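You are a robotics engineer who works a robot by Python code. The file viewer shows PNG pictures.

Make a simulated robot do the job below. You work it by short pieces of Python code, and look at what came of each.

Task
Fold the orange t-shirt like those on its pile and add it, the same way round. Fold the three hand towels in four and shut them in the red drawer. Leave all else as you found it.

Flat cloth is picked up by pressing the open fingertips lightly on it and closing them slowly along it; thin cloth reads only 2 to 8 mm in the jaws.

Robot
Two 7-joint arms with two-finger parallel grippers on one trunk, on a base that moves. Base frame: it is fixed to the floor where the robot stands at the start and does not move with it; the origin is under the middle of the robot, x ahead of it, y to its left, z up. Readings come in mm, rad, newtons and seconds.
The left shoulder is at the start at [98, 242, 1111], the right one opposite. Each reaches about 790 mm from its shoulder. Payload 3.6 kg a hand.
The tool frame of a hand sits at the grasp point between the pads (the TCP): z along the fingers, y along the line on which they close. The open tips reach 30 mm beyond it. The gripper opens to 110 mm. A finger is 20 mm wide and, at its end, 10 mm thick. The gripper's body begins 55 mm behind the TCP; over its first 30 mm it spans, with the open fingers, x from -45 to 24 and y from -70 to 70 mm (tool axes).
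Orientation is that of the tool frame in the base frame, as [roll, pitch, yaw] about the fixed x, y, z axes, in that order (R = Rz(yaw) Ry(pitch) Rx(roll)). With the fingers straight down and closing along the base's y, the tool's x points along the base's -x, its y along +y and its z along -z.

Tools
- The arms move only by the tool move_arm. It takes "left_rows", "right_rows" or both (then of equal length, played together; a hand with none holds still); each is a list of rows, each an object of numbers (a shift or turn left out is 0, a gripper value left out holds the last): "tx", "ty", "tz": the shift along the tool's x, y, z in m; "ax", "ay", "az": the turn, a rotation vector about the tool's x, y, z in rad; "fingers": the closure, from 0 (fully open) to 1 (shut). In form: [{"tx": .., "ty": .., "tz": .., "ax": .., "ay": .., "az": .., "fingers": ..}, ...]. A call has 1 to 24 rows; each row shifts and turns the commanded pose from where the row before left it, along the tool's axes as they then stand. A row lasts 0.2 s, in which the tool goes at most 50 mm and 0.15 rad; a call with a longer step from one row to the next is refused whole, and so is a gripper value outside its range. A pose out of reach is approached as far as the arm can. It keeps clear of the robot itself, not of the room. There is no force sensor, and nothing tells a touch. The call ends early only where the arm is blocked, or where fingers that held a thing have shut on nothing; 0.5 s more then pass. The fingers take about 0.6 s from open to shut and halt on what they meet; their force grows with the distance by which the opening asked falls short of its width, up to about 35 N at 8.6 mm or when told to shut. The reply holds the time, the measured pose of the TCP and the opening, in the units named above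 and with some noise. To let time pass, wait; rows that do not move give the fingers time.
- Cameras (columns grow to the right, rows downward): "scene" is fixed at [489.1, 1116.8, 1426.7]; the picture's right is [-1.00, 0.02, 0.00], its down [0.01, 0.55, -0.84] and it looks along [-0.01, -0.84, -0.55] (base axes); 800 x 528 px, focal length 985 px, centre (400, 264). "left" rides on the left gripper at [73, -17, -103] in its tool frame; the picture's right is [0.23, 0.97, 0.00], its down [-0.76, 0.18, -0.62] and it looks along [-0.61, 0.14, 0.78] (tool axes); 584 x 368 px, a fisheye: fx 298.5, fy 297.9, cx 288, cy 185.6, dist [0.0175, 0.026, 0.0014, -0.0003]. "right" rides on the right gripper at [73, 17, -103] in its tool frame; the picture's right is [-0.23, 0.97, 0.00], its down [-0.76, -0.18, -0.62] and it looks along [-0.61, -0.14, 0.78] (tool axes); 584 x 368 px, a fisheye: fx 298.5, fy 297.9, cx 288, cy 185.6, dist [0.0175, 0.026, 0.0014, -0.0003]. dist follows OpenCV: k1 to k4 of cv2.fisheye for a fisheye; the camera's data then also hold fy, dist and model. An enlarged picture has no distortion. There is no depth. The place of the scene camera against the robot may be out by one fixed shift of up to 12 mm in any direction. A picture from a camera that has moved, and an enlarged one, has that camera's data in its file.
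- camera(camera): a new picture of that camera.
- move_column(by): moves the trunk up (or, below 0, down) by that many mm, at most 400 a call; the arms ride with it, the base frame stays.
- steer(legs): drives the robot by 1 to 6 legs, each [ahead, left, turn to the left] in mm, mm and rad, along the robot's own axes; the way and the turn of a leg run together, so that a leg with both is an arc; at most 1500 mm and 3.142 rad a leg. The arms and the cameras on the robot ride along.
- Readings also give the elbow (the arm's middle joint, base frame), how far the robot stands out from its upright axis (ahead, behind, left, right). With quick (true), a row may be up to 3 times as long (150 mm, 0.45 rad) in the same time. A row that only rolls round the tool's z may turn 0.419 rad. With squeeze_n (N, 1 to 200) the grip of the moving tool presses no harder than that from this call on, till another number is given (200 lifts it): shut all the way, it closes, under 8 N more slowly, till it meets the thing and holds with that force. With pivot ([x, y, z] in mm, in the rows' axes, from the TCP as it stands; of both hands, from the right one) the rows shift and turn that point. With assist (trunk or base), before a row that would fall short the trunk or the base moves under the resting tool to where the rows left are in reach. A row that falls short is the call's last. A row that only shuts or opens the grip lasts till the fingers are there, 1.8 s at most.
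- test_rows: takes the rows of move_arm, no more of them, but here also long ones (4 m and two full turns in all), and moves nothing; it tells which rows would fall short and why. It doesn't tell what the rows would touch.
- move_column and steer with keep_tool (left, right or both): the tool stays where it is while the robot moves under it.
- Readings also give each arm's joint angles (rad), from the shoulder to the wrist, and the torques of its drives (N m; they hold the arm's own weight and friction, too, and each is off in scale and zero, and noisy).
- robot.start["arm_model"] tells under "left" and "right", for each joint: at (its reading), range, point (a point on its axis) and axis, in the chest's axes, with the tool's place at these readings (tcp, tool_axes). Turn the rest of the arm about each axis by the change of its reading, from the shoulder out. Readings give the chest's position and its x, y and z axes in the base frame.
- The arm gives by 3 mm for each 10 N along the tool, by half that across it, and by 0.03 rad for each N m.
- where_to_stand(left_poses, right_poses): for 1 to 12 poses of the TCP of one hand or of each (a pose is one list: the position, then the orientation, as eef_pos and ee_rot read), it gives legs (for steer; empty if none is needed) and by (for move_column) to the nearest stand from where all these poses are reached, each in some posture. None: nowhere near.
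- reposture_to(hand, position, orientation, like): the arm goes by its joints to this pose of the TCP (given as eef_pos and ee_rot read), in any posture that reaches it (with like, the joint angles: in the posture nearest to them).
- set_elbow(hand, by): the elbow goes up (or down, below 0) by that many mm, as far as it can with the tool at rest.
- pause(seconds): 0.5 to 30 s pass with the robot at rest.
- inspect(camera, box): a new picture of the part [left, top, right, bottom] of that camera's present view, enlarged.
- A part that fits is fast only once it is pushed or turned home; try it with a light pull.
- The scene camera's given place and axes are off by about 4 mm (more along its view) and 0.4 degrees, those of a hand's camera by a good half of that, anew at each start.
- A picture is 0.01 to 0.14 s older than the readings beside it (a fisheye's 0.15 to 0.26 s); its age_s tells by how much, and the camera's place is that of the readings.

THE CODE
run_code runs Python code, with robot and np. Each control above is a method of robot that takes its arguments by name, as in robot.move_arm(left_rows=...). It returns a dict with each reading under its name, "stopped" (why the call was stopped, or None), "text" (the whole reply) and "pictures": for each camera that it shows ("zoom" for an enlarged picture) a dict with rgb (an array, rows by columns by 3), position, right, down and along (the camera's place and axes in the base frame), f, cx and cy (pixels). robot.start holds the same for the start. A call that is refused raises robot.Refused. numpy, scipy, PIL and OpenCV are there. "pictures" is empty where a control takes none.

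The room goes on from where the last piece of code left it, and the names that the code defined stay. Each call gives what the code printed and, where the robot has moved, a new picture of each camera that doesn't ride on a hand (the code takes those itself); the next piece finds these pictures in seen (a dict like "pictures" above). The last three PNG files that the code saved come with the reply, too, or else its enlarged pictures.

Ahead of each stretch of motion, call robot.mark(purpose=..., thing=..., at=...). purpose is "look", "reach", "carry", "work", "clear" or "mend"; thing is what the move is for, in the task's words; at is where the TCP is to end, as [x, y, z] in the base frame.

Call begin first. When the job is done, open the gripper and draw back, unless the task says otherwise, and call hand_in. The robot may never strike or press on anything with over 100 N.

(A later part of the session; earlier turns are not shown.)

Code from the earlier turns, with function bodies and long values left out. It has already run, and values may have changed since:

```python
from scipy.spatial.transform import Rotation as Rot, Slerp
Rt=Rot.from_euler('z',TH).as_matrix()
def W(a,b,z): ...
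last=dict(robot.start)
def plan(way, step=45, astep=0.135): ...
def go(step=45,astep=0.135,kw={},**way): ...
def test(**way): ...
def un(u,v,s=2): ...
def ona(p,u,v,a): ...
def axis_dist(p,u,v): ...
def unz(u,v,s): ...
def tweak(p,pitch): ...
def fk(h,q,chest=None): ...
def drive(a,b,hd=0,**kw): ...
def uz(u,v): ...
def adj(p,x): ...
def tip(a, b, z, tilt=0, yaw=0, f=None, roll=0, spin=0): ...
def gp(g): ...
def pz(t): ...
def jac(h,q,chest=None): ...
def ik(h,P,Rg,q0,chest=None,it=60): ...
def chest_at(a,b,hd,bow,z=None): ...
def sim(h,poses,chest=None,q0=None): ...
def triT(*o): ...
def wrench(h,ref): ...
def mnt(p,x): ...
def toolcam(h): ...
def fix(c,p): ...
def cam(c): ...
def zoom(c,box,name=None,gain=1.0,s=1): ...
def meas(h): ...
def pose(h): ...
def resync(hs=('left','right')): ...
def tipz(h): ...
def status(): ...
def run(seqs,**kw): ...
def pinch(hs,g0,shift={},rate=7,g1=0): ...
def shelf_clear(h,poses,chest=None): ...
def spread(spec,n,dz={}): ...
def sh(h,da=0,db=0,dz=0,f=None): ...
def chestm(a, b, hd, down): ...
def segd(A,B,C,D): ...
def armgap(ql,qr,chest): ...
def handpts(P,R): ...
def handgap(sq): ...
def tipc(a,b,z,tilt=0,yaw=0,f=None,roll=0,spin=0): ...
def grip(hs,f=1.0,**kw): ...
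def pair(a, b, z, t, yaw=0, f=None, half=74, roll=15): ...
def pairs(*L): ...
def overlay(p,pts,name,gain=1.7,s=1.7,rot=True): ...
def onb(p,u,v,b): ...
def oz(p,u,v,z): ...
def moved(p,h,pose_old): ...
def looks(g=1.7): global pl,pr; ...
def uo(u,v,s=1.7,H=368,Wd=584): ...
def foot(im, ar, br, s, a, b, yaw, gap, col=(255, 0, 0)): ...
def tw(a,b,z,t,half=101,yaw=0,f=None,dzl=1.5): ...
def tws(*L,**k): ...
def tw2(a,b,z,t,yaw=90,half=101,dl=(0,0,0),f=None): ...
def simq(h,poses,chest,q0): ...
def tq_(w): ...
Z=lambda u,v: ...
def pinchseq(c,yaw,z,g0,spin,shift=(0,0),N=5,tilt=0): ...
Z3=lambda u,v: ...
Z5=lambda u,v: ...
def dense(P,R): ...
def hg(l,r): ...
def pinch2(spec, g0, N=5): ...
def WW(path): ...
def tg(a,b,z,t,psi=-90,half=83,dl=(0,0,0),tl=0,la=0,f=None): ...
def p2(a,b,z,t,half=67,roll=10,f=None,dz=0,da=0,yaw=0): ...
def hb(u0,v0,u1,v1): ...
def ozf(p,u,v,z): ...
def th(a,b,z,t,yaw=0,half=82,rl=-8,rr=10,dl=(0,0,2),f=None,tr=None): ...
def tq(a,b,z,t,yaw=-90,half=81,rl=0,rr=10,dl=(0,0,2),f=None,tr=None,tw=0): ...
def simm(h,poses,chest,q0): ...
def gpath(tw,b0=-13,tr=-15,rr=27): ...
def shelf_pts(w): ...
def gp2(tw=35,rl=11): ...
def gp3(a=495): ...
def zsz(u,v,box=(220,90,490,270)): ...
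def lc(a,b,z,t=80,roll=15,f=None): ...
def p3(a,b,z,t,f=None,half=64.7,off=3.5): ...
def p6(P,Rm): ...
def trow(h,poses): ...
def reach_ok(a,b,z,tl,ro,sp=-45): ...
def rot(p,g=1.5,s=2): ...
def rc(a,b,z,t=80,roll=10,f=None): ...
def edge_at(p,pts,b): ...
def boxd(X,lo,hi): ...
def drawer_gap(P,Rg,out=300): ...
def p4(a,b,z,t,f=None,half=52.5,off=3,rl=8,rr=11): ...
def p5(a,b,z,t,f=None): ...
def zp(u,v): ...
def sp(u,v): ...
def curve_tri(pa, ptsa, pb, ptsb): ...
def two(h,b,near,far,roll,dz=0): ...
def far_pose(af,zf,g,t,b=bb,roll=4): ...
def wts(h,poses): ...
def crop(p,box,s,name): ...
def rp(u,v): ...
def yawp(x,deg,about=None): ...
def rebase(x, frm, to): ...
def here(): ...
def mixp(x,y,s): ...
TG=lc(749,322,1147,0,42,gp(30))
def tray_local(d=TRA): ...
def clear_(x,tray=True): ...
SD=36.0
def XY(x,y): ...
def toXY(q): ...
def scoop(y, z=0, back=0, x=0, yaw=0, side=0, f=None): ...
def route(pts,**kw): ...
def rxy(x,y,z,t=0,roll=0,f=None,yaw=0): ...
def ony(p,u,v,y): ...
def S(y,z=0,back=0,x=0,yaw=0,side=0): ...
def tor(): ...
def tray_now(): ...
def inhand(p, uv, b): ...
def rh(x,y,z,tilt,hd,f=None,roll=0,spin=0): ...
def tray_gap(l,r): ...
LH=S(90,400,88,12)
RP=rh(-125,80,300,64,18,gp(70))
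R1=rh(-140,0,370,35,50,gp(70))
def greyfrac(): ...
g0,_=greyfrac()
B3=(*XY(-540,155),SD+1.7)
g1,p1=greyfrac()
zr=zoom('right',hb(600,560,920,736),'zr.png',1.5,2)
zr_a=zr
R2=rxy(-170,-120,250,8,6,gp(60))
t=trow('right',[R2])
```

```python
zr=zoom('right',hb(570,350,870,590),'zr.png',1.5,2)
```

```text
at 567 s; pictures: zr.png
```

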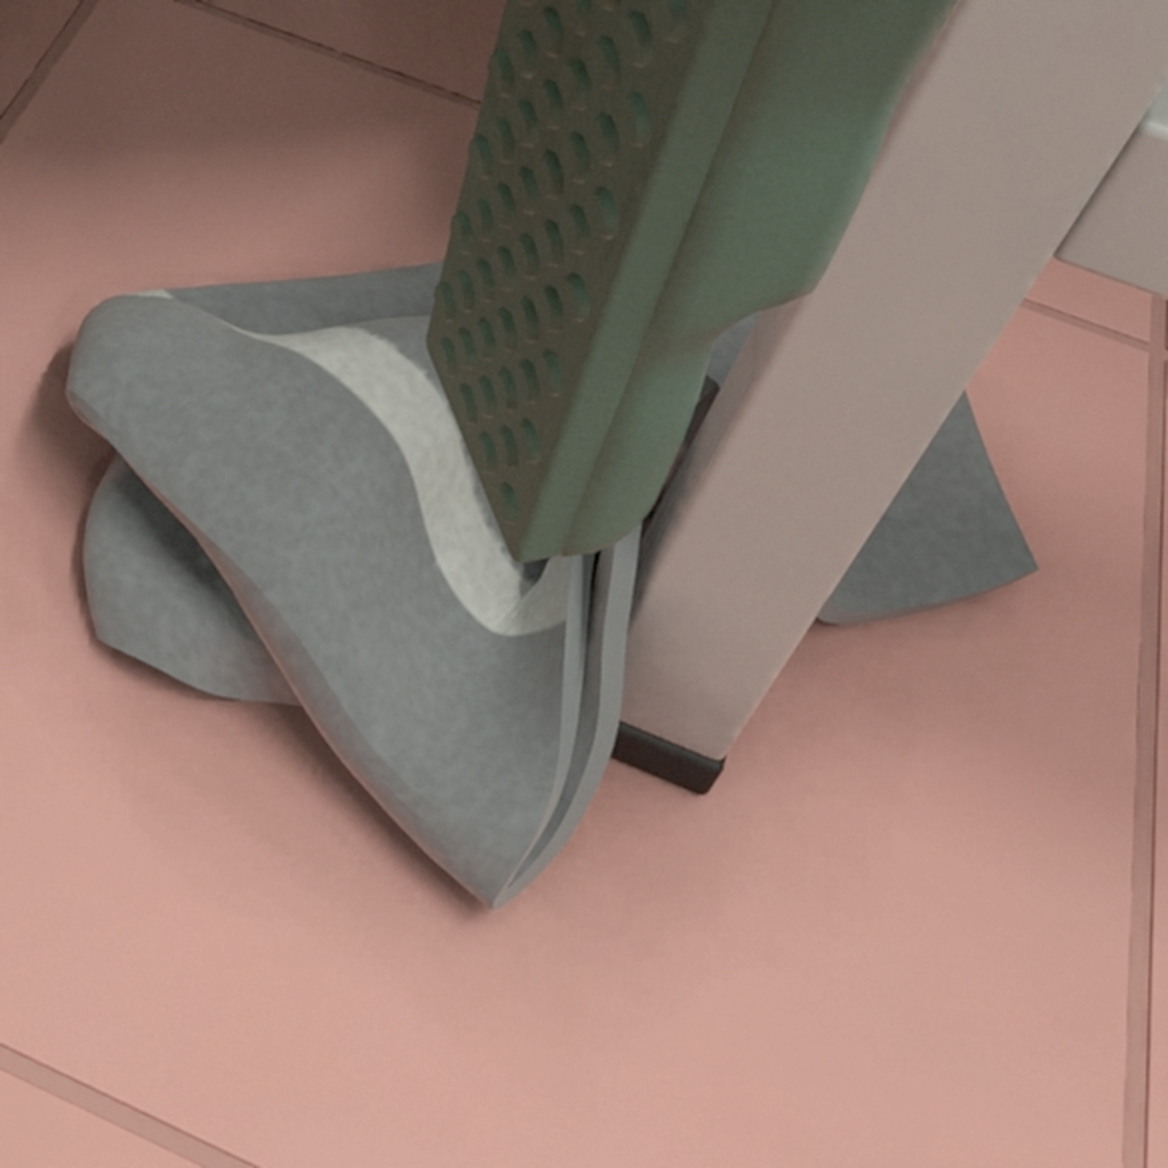

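```python
def tx(*o):
    X,e=triT(*o); return toXY(X),e
print('foot',tx((zr,*zp(706,794)),(zr_a,*zp(706,1121))),toXY(oz(zr,*zp(706,794),0)),toXY(oz(zr_a,*zp(706,1121),0)))
print('stripe at edge',tx((zr,*zp(565,627)),(zr_a,*zp(546,991))))
print('stripe valley',tx((zr,*zp(505,633)),(zr_a,*zp(500,972))))
print('stripe top',tx((zr,*zp(350,328)),(zr_a,*zp(335,668))))
print('stripe end',tx((zr,*zp(165,291)),(zr_a,*zp(193,604))))
print('near corner',tx((zr,*zp(68,390)),(zr_a,*zp(116,750))))
print('low lobe',tx((zr,*zp(97,638)),(zr_a,*zp(165,990))))
print('tip',toXY(oz(zr,*zp(497,908),5)),'far corner',toXY(oz(zr,*zp(1037,570),3)),'far fold',[toXY(oz(zr_a,*zp(683,439),z)) for z in (15,30)])
for uv in [(641,530),(628,620),(620,720)]: print('edge at leg face',toXY(ona(zr,*zp(*uv),430)))
```

```text
foot (array([ 10., -28.,   4.]), [0.8, 0.8]) [ 13. -27.   0.] [ 10. -27.   0.]
stripe at edge (array([-23.,  -6.,  40.]), [1.2, 1.2])
stripe valley (array([-28.,   4.,  24.]), [1.4, 1.4])
stripe top (array([-46.,  68.,  49.]), [1.5, 1.5])
stripe end (array([-74., 104.,  25.]), [0.9, 0.9])
near corner (array([-107.,   67.,   38.]), [0.9, 0.9])
low lobe (array([-108.,   23.,   11.]), [0.7, 0.7])
tip [-42. -45.   5.] far corner [115.  12.   3.] far fold [array([ 88., 120.,  15.]), array([ 82., 112.,  30.])]
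edge at leg face [-33. -25.  97.]
edge at leg face [-51. -50. 111.]
edge at leg face [-70. -76. 130.]
at 567 s; pictures: none, as the robot has not moved
```

```python
zl=zoom('left',hb(250,200,620,400),'zl.png',1.6,1)
TG0=TG
lipz=[inhand(zl,zp(*uv),90) for uv in [(210,508),(450,547),(700,589)]]; heel=[inhand(zl,zp(*uv),418) for uv in [(5,800),(300,857),(500,893)]]
print(np.array(lipz),np.array(heel))
dl=np.degrees(np.arctan2(np.mean([h[2] for h in heel])-np.mean([l[2] for l in lipz[1:]]),328)); print('pivot',dl)
zmid=np.interp(337,[90,418],[np.mean([l[2] for l in lipz[1:]]),np.mean([h[2] for h in heel])]); print('rim z at grip',zmid)
def regrip(dl,dz):
    c=W(749,337,1162); Q=Rt@Rot.from_euler('x',-dl,degrees=True).as_matrix()@Rt.T
    return (c+Q@(TG0[0]-np.array([0,0,dz])-c),Q@TG0[1],None)
TG=regrip(dl,zmid-1175); TL=tray_local()
print(np.array([inhand(zl,zp(*uv),90) for uv in [(450,547),(700,589)]]+[inhand(zl,zp(*uv),418) for uv in [(5,800),(500,893)]]))
print(tray_now())
```

```text
[[1020.5   90.  1159.1]
 [ 954.6   90.  1159.2]
 [ 889.1   90.  1159. ]] [[ 779.1  418.  1180.3]
 [ 767.5  418.  1180.4]
 [ 760.1  418.  1180.5]]
pivot 3.715515012888643
rim z at grip 1175.13993902439
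[[ 954.8   90.  1175.1]
 [ 889.3   90.  1174.9]
 [ 780.   418.  1174.7]
 [ 760.6  418.  1174.8]]
{'x': np.float64(20.0), 'y': np.float64(52.0), 'z': np.float64(200.1), 'yaw': np.float64(0.2), 'side': np.float64(-0.7), 'back': np.float64(80.5)}
at 567 s; pictures: zl.png
```

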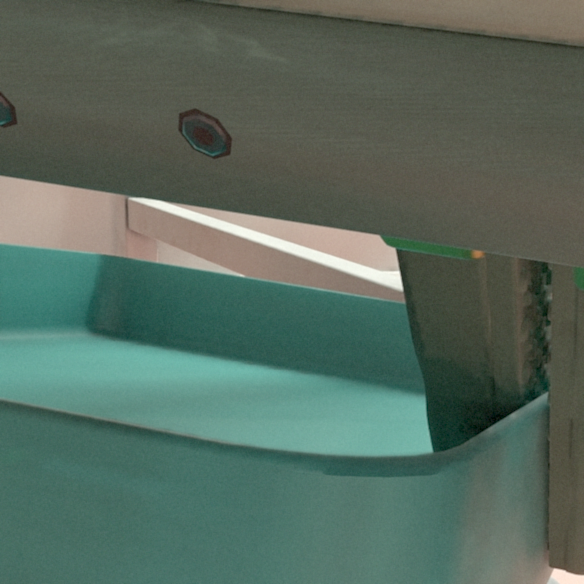

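```python
b0=here(); cp,ca=np.array(last['chest position']),np.array(last['chest axes']).T
for BX in [(-440,-85),(-440,-60),(-420,-85)]:
    B4=(*XY(*BX),b0[2])
    Ls=[S(190,70,0,4),S(170,3.5,-1,4),S(0,3.5,0,4),S(0,40,40,4),S(18,260,50,4)]
    Lr=[S(200,170,50,-30)]+[rebase(x,B4,b0) for x in Ls]
    print(BX,'L',trow('left',Lr)[:260])
    Rw=rxy(-40,-320,430,0,18,gp(90))
    Rs=[Rw,rh(-90,-160,330,30,80,gp(90)),rh(-65,10,235,38,72,gp(90))]
    print('   R',trow('right',[rebase(x,B4,b0) for x in Rs])[:260])
    Rs=[Rw,rxy(-90,-160,330,10,35,gp(90)),rxy(-65,10,240,12,45,gp(90))]
    print('   R',trow('right',[rebase(x,B4,b0) for x in Rs])[:260])
```

```text
(-440, -85) L every row is in reach
   R every row is in reach
   R every row is in reach
(-440, -60) L every row is in reach
   R every row is in reach
   R every row is in reach
(-420, -85) L every row is in reach
   R every row is in reach
   R every row is in reach
at 567 s; pictures: scene
```

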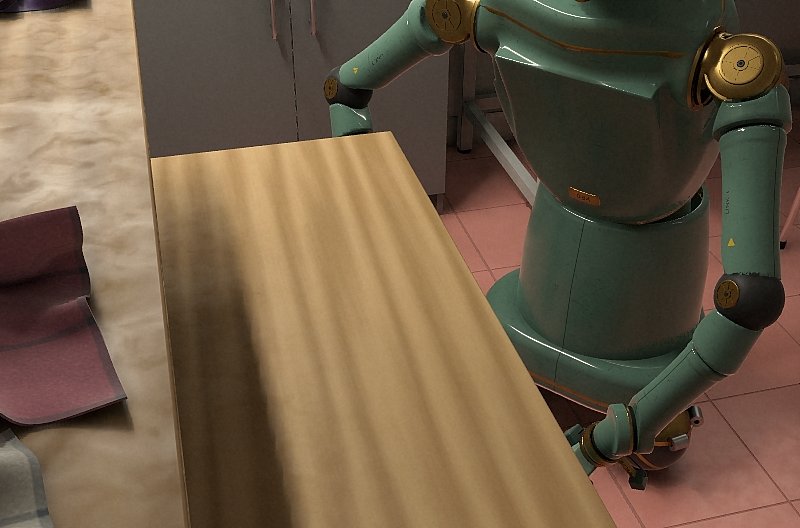

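```python
B4=(*XY(-440,-68),b0[2])
Lpre=rebase(S(200,60,2,4),B4,b0); Rw=rxy(-45,-300,430,0,14,gp(90)); Rpre=rebase(Rw,B4,b0)
way={'left':[S(200,175,50,-30),Lpre],'right':[mixp(meas('right')+(None,),Rpre,0.5),Rpre]}
sq=plan(way,42,0.12); t=tq_(sq); print(len(sq['left']),t,[round(clear_(x)[1]) for x in sq['left']],min(clear_(x,False)[0]['leg'] for x in sq['right']))
assert 'every row' in t
robot.mark(purpose='mend',thing='grey hand towel on the floor',at=[float(x) for x in S(200,60,2,4)[0]])
ok=run(sq); assert ok
route([B4]); status(); print(tray_now(),toXY(here()[:2]))
looks(1.4)
zr=zoom('right',hb(420,290,760,630),'zr.png',1.4,2)
```

```text
12 every row is in reach [151, 146, 143, 141, 141, 119, 100, 85, 72, 63, 58, 57] 80
left tip [ 208.4 -165.8  285.3] lag [0. 0. 0.] z [-0.39  0.55 -0.74] gap 2.7 elb [214. -89. 650.] wr [ 294. -287.  455.] q [ 1.29  0.41 -2.23  1.63  1.33 -2.    0.92]
right tip [ 578.8 -557.1  428.9] lag [0. 0. 0.] z [-0.14  0.2  -0.97] gap 90.0 elb [ 643. -862.  764.] wr [ 609. -601.  645.] q [ 0.85  1.25 -1.17  2.28  1.17 -1.17 -0.15]
base [ 122. -601.] 0.665 chest [ 265. -486.  888.] bow 30.9 trunk [-2.0, 761.0] t 571.9 stopped None
{'x': np.float64(14.0), 'y': np.float64(204.0), 'z': np.float64(61.0), 'yaw': np.float64(0.0), 'side': np.float64(-0.9), 'back': np.float64(1.9)} [-441.  -62.]
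at 572 s; pictures: scene, l.png, r.png, zr.png
```

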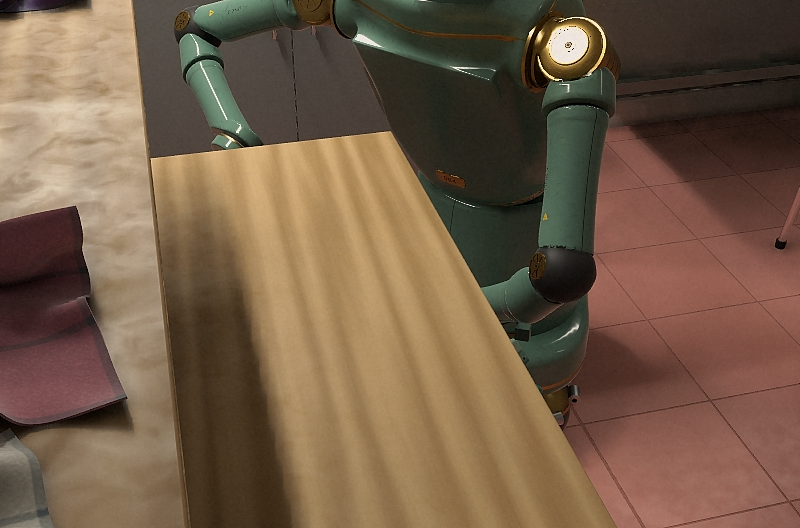

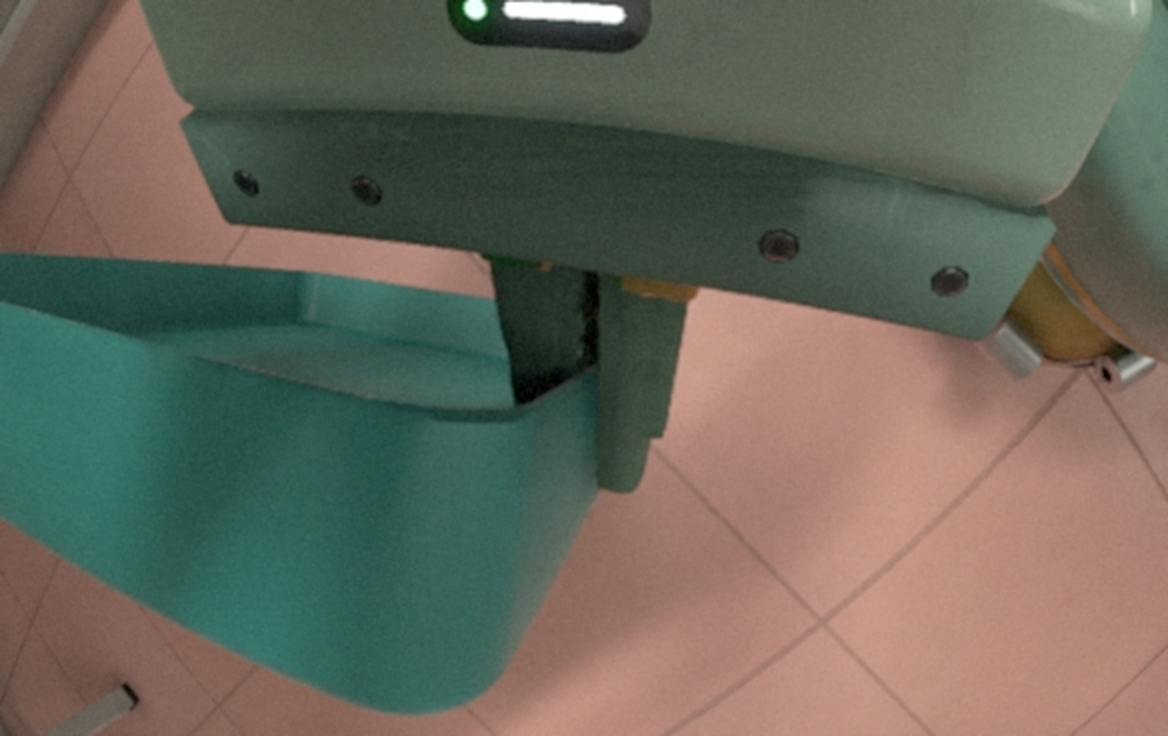

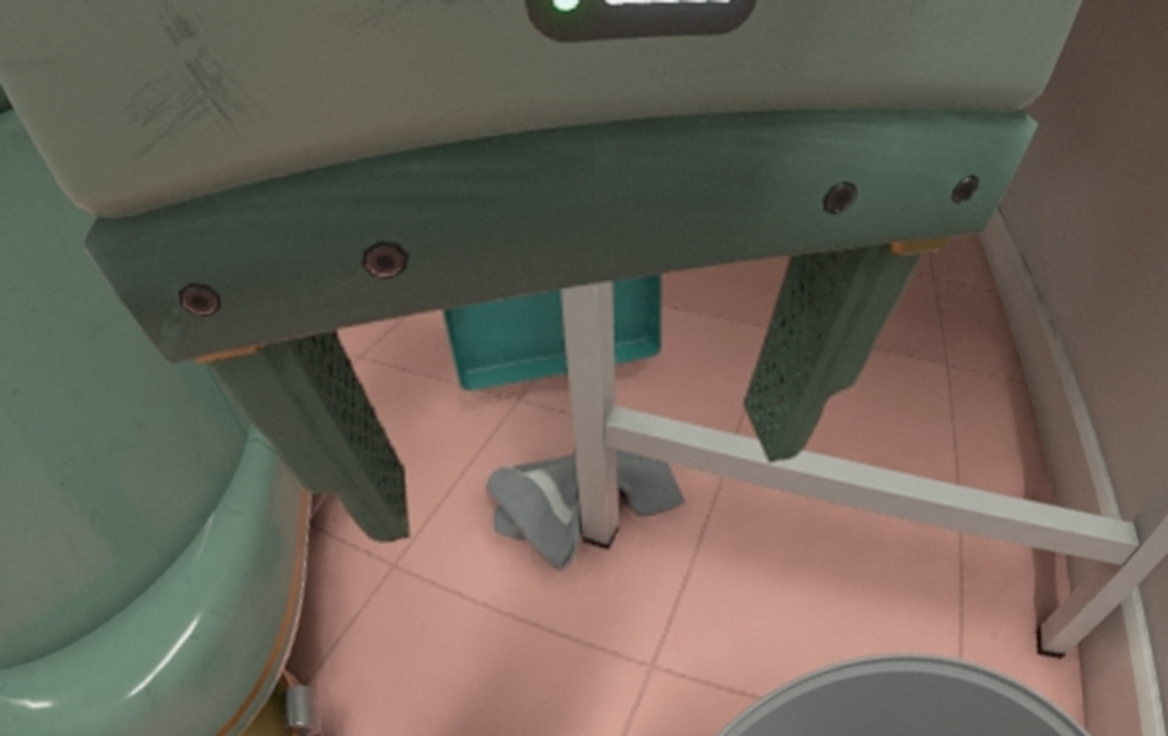

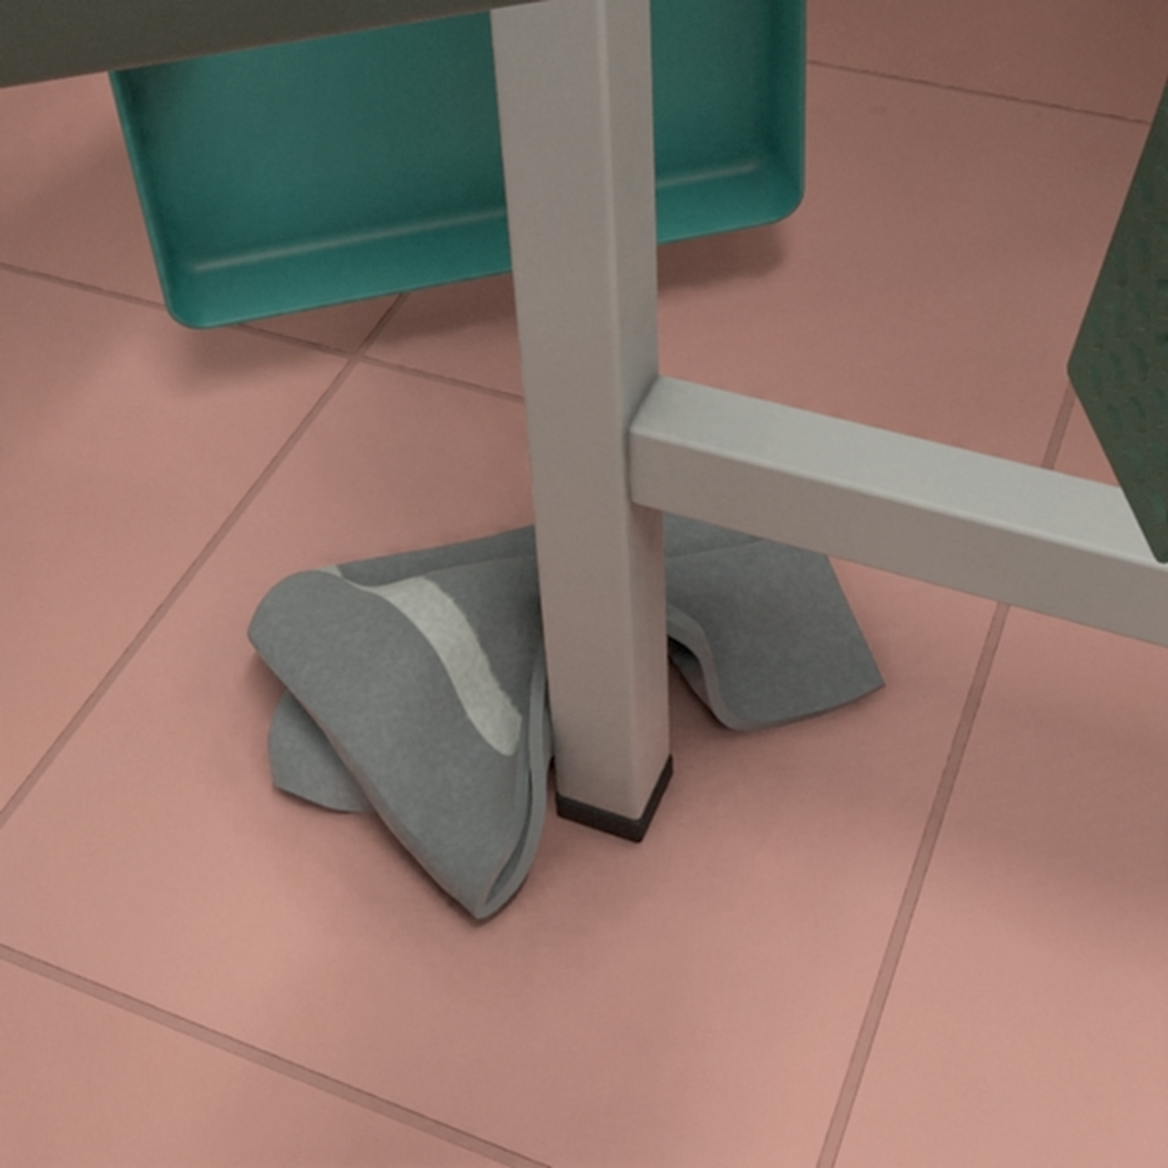

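```python
Ls=[S(165,4,-0.5,4),S(40,3.5,-0.5,4),S(5,3.5,0,4),S(0,38,40,4),S(18,200,50,4)]
sim('left',Ls); print(trow('left',Ls))
print('leg far corner',toXY(oz(zr,*zp(640,841),0)),'rim',toXY(oz(zr,*zp(205,328),61)),toXY(oz(zr,*zp(770,224),61)))
print('heap',[toXY(oz(zr,*zp(*uv),z)) for uv,z in [((248,635),35),((335,566),25),((882,686),3),((478,920),5)]])
```

```text
left [ 249. -223.  258.] err 0 worst 0 q [ 1.14  0.17 -2.19  1.22  1.32 -1.91  0.79] elb [ 238. -164.  611.] wr [ 326. -332.  393.] d 526.0
left [ 322. -324.  258.] err 0 worst 0 q [ 1.02 -0.19 -2.13  0.8   1.4  -1.96  0.71] elb [ 279. -276.  604.] wr [ 399. -433.  392.] d 575.0
left [ 341. -350.  257.] err 0 worst 0 q [ 0.96 -0.32 -2.13  0.6   1.37 -1.91  0.61] elb [ 287. -317.  609.] wr [ 418. -459.  393.] d 590.0
left [ 249. -222.  228.] err 0 worst 0 q [ 1.23  0.51 -2.23  1.49  0.67 -0.95  0.48] elb [178. -79. 648.] wr [ 256. -235.  418.] d 481.0
left [ 221. -183.  358.] err 0 worst 0 q [ 1.51  0.97 -2.3   2.06  0.61 -0.9   0.35] elb [ 95.  -0. 754.] wr [ 208. -169.  547.] d 360.0
every row is in reach
leg far corner [  9. -25.   0.] rim [-111.  217.   61.] [131. 216.  61.]
heap [array([-109.,   71.,   35.]), array([-75., 105.,  25.]), array([110.,  13.,   3.]), array([-49., -44.,   5.])]
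at 572 s; pictures: scene
```

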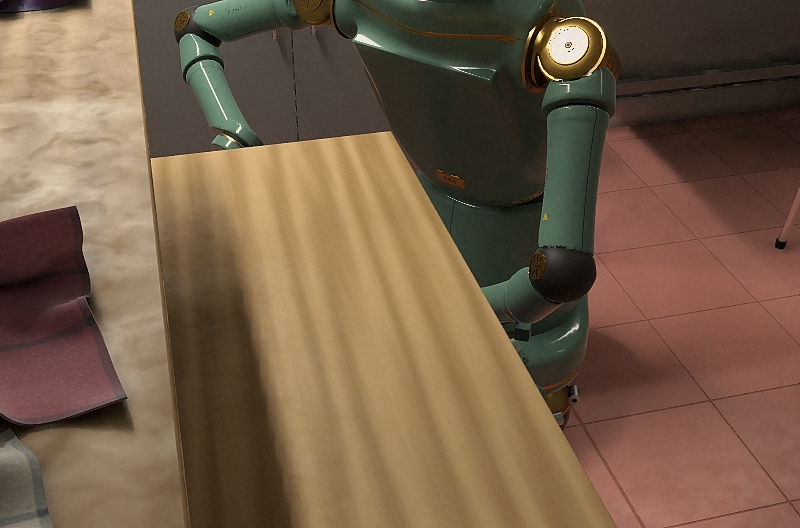

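```python
robot.mark(purpose='mend',thing='grey hand towel on the floor',at=[float(x) for x in S(10,3.5,0,4)[0]])
ok=go(step=[25,10,26],left=[S(170,12,0,4),S(150,3.5,-1,4),S(35,3,-1,4)]); status(); print(tray_now(),tor())
zr=zoom('right',hb(440,350,720,630),'zr.png',1.4,2)
zl=zoom('left',hb(250,200,620,400),'zl.png',1.6,2)
```

```text
left tip [ 314.6 -312.8  228.9] lag [ 0.8 -0.6 -0. ] z [-0.41  0.58 -0.7 ] gap 2.7 elb [ 274. -293.  602.] wr [ 406. -441.  390.] q [ 0.96 -0.23 -2.04  0.71  1.31 -1.99  0.66]
right tip [ 578.6 -557.3  428.8] lag [-0.1 -0.2 -0.1] z [-0.14  0.2  -0.97] gap 90.0 elb [ 643. -862.  764.] wr [ 609. -601.  645.] q [ 0.84  1.25 -1.17  2.28  1.17 -1.17 -0.15]
base [ 121. -601.] 0.665 chest [ 265. -487.  889.] bow 30.9 trunk [-2.0, 761.0] t 575.3 stopped None
{'x': np.float64(13.0), 'y': np.float64(36.0), 'z': np.float64(3.0), 'yaw': np.float64(0.1), 'side': np.float64(-0.7), 'back': np.float64(-1.3)} [ 5.52 -7.3   1.77  2.44 -0.38 -0.17  0.33]
at 575 s; pictures: scene, zr.png, zl.png
```

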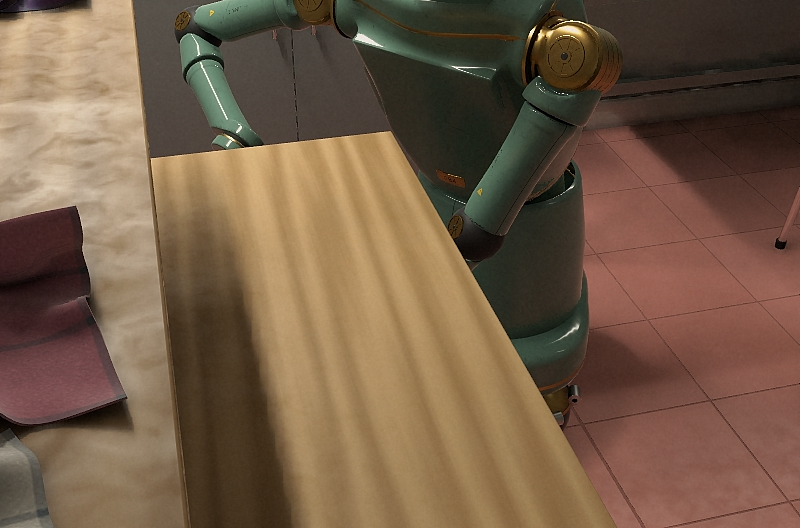

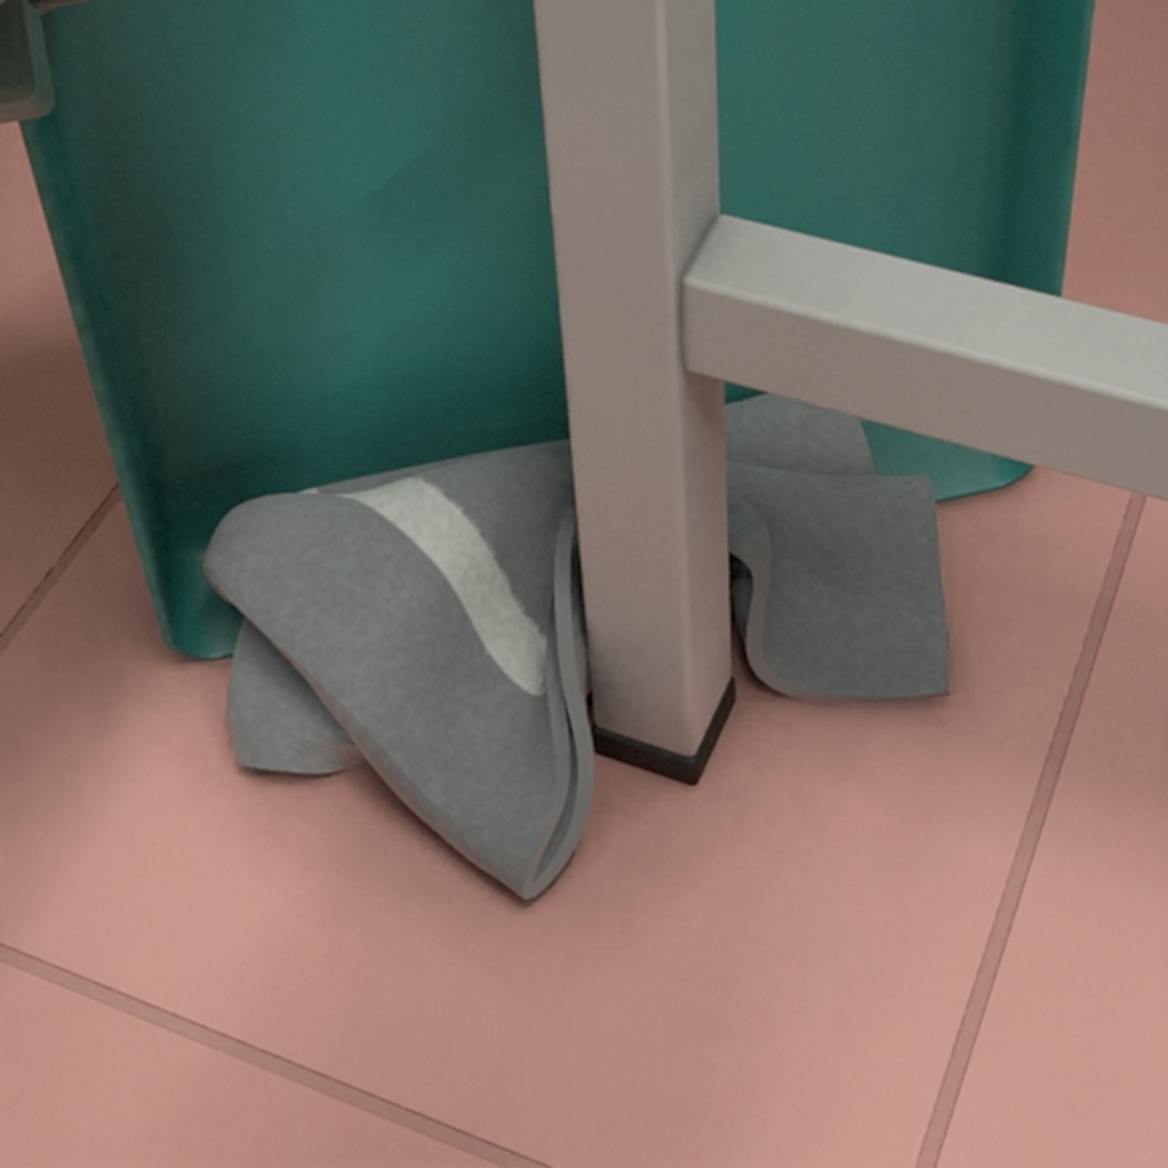

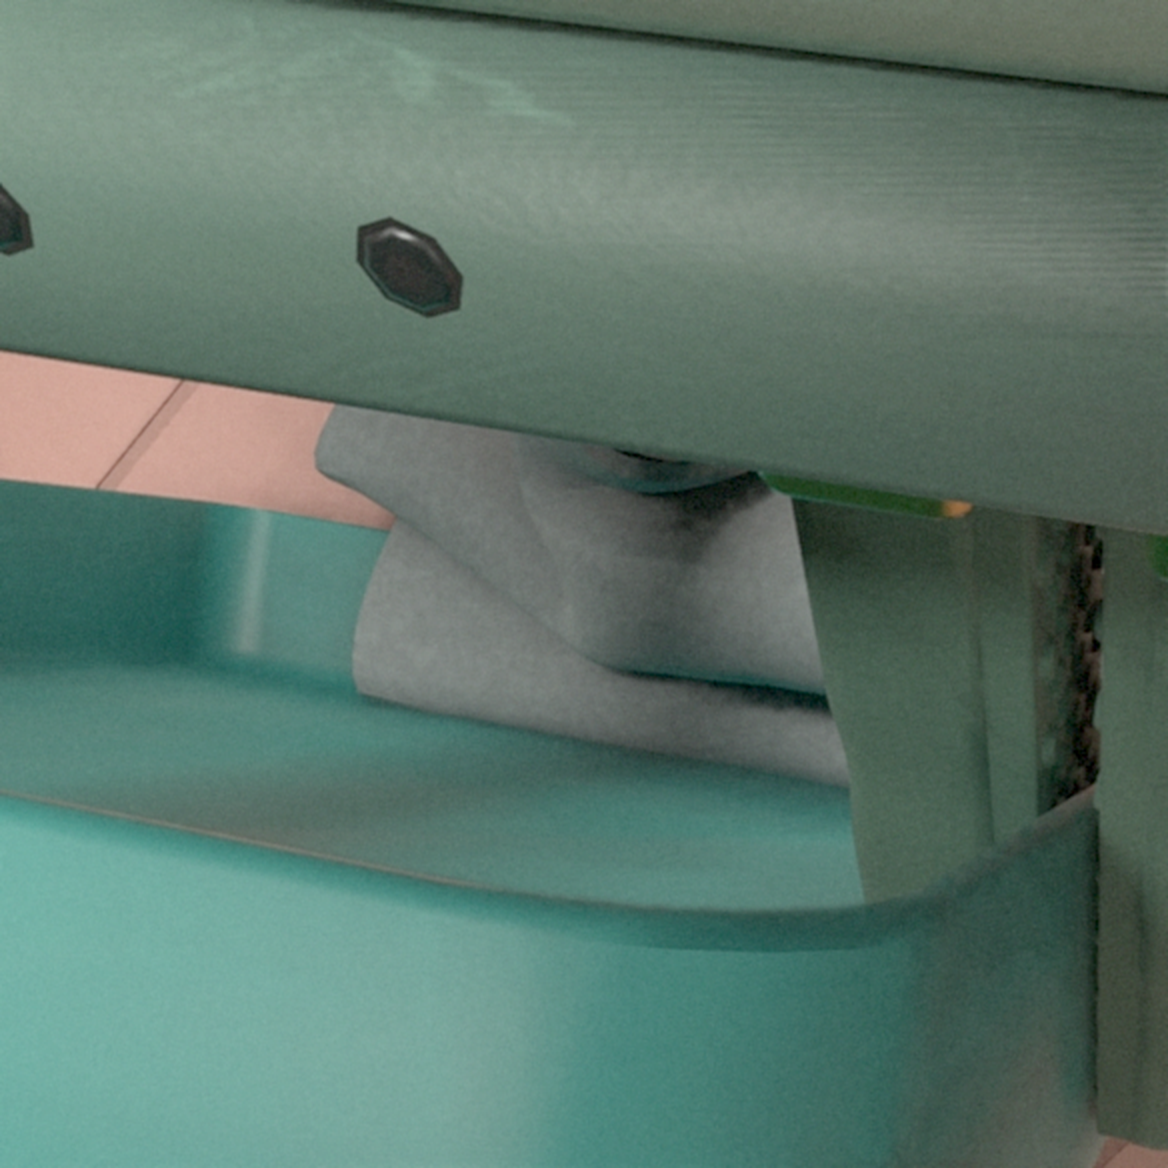

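```python
r1=toXY(oz(zr,*zp(195,659),2)); r2=toXY(oz(zr,*zp(990,492),2)); legc=toXY(oz(zr,*zp(695,784),0)); gap=(r1[1]+r2[1])/2-(legc[1]+42); print(r1,r2,legc,gap)
yl=36-gap+5
t=trow('left',[S(yl,4,1.5,4)]); print(yl,t); assert 'every row' in t
ok=go(step=12,left=[S(yl,4,1.5,4)]); status(); print(tray_now(),tor())
zr=zoom('right',hb(440,350,720,630),'zr.png',1.4,2)
zl=zoom('left',hb(250,200,620,400),'zl.png',1.6,2)
```

```text
[-123.   54.    2.] [122.  51.   2.] [  9. -25.   0.] 35.5
5.5 every row is in reach
left tip [ 324.8 -327.4  228.9] lag [-0.4  0.2 -0.1] z [-0.4   0.56 -0.73] gap 2.7 elb [ 278. -301.  604.] wr [ 412. -452.  396.] q [ 0.96 -0.26 -2.03  0.7   1.29 -1.96  0.64]
right tip [ 578.6 -557.   428.7] lag [-0.2  0.1 -0.2] z [-0.14  0.2  -0.97] gap 90.0 elb [ 643. -862.  764.] wr [ 609. -601.  644.] q [ 0.84  1.25 -1.17  2.28  1.17 -1.17 -0.15]
base [ 121. -601.] 0.665 chest [ 265. -486.  889.] bow 30.9 trunk [-2.0, 761.0] t 576.2 stopped None
{'x': np.float64(13.0), 'y': np.float64(9.0), 'z': np.float64(3.6), 'yaw': np.float64(-0.1), 'side': np.float64(-0.6), 'back': np.float64(0.9)} [ 6.54 -8.91  1.95  2.72 -0.42 -0.25  0.26]
at 576 s; pictures: scene, zr.png, zl.png
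```

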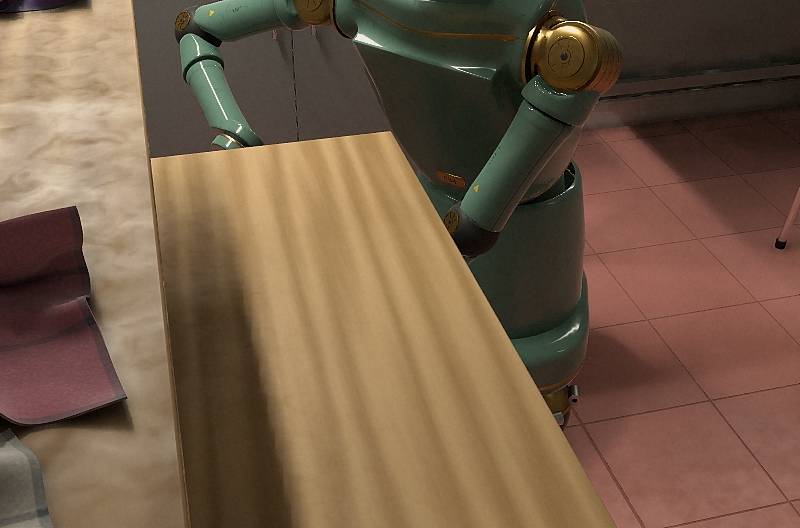

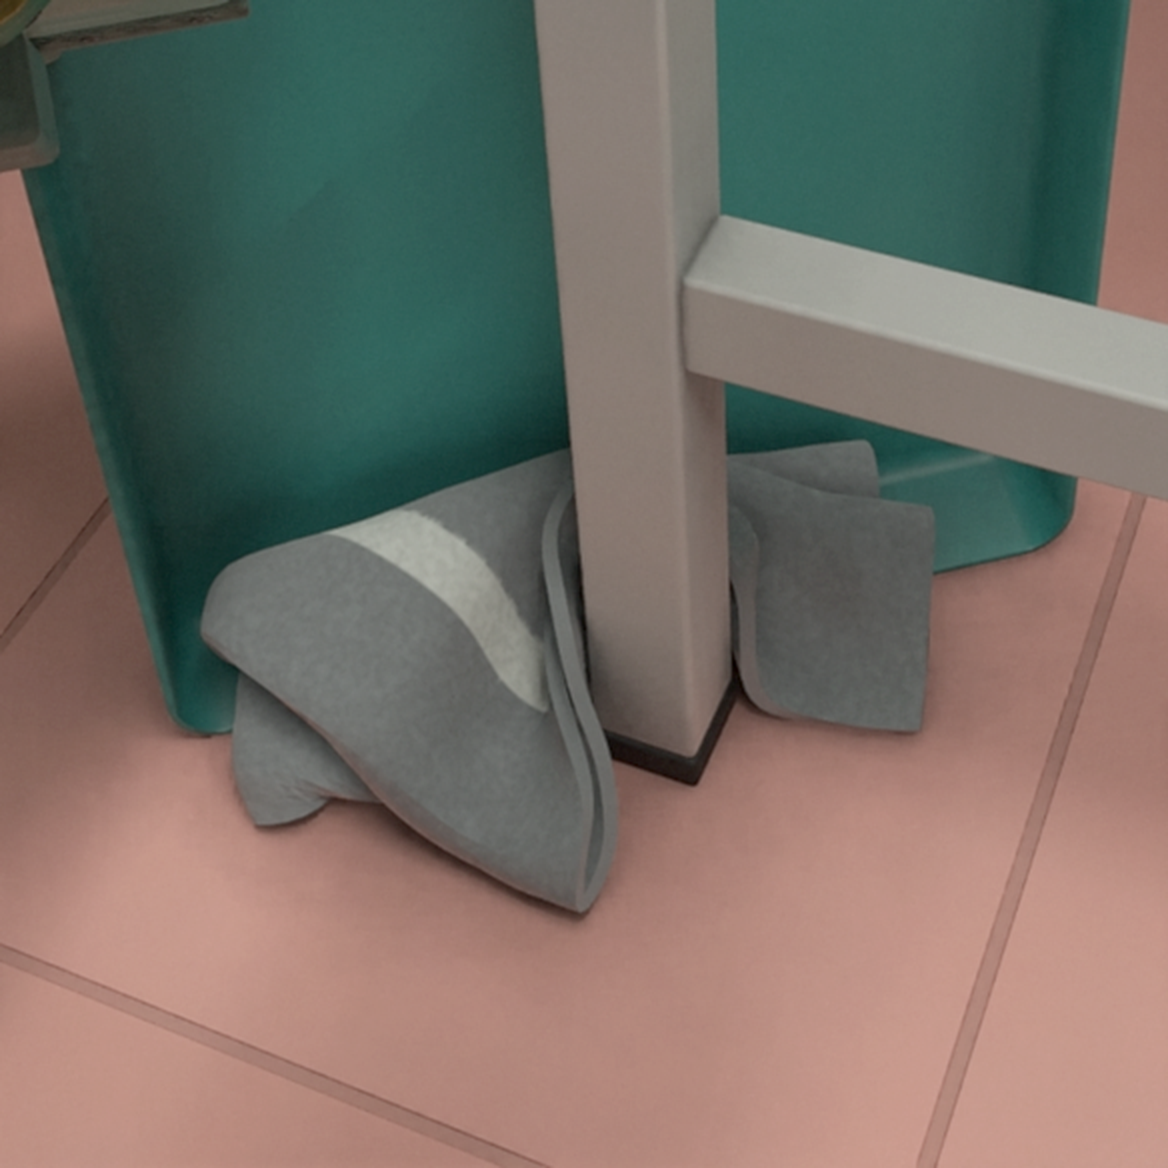

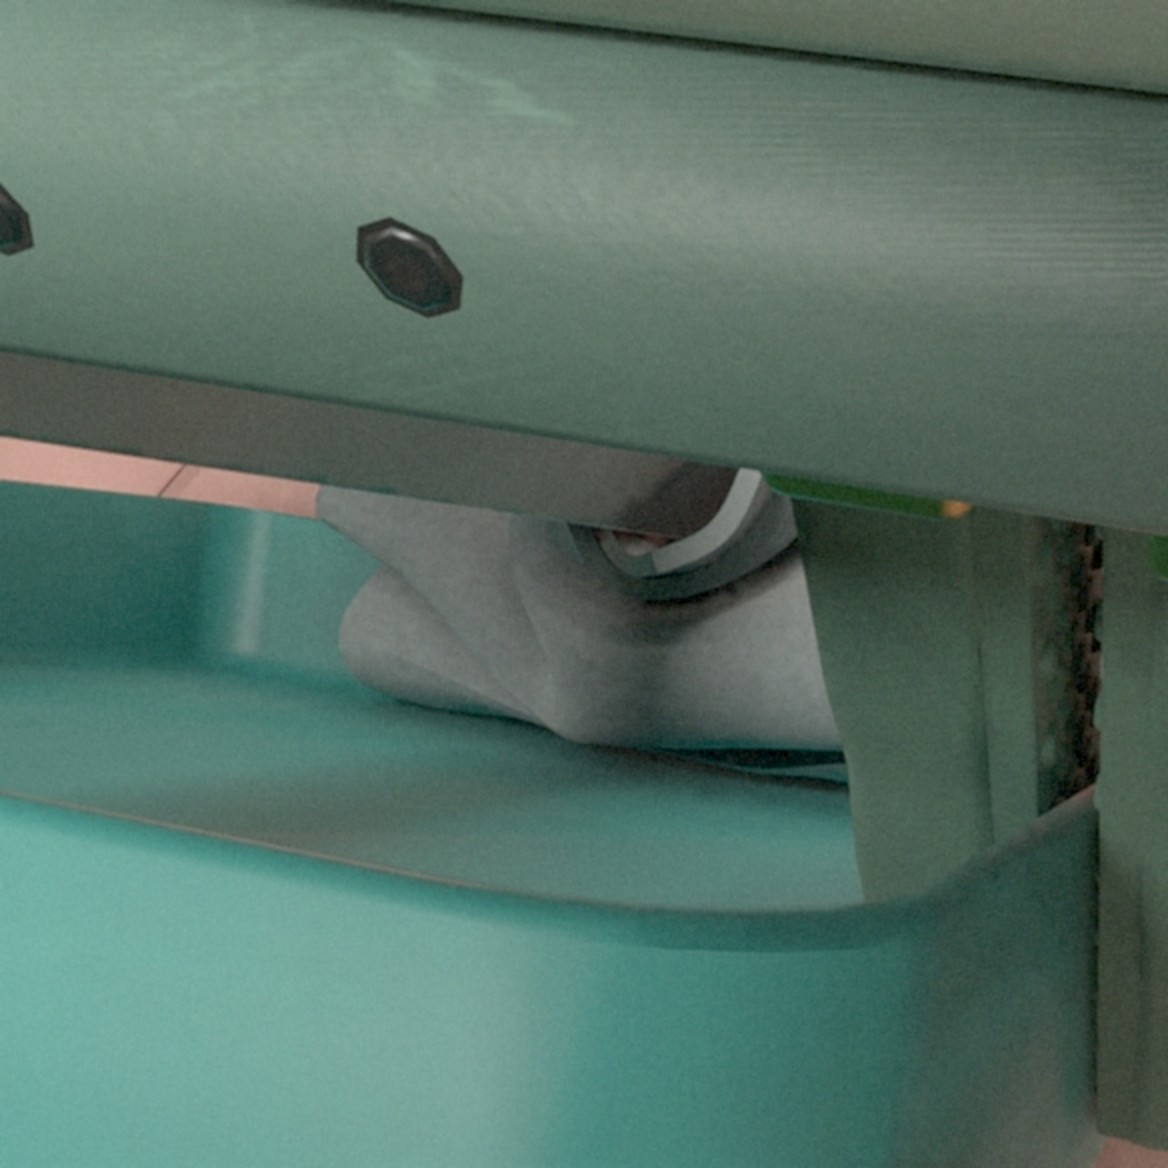

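```python
way=[S(6,25,8,4),S(6,80,30,4)]
t=trow('left',way); print(t); assert 'every row' in t
robot.mark(purpose='mend',thing='grey hand towel on the floor',at=[float(x) for x in way[-1][0]])
ok=go(step=25,astep=0.09,left=way); status(); print(tray_now(),tor())
zr=zoom('right',hb(440,300,740,600),'zr.png',1.4,2)
zl=zoom('left',hb(250,200,620,400),'zl.png',1.6,2)
```

```text
every row is in reach
left tip [ 261.8 -240.8  264.5] lag [-0.4 -0.4 -0.6] z [-0.14  0.2  -0.97] gap 2.7 elb [186. -77. 652.] wr [ 292. -286.  480.] q [ 1.24  0.5  -2.1   1.75  0.94 -1.52  0.64]
right tip [ 578.6 -557.1  428.7] lag [-0.2  0.  -0.2] z [-0.14  0.2  -0.97] gap 90.0 elb [ 643. -862.  764.] wr [ 609. -601.  644.] q [ 0.84  1.25 -1.17  2.28  1.17 -1.17 -0.15]
base [ 121. -601.] 0.665 chest [ 265. -486.  888.] bow 31.0 trunk [-2.0, 761.0] t 577.9 stopped None
{'x': np.float64(11.0), 'y': np.float64(6.0), 'z': np.float64(78.6), 'yaw': np.float64(-0.2), 'side': np.float64(-0.4), 'back': np.float64(30.0)} [ 7.47  0.02  3.63  4.21 -0.25 -0.3   0.13]
at 578 s; pictures: scene, zr.png, zl.png
```

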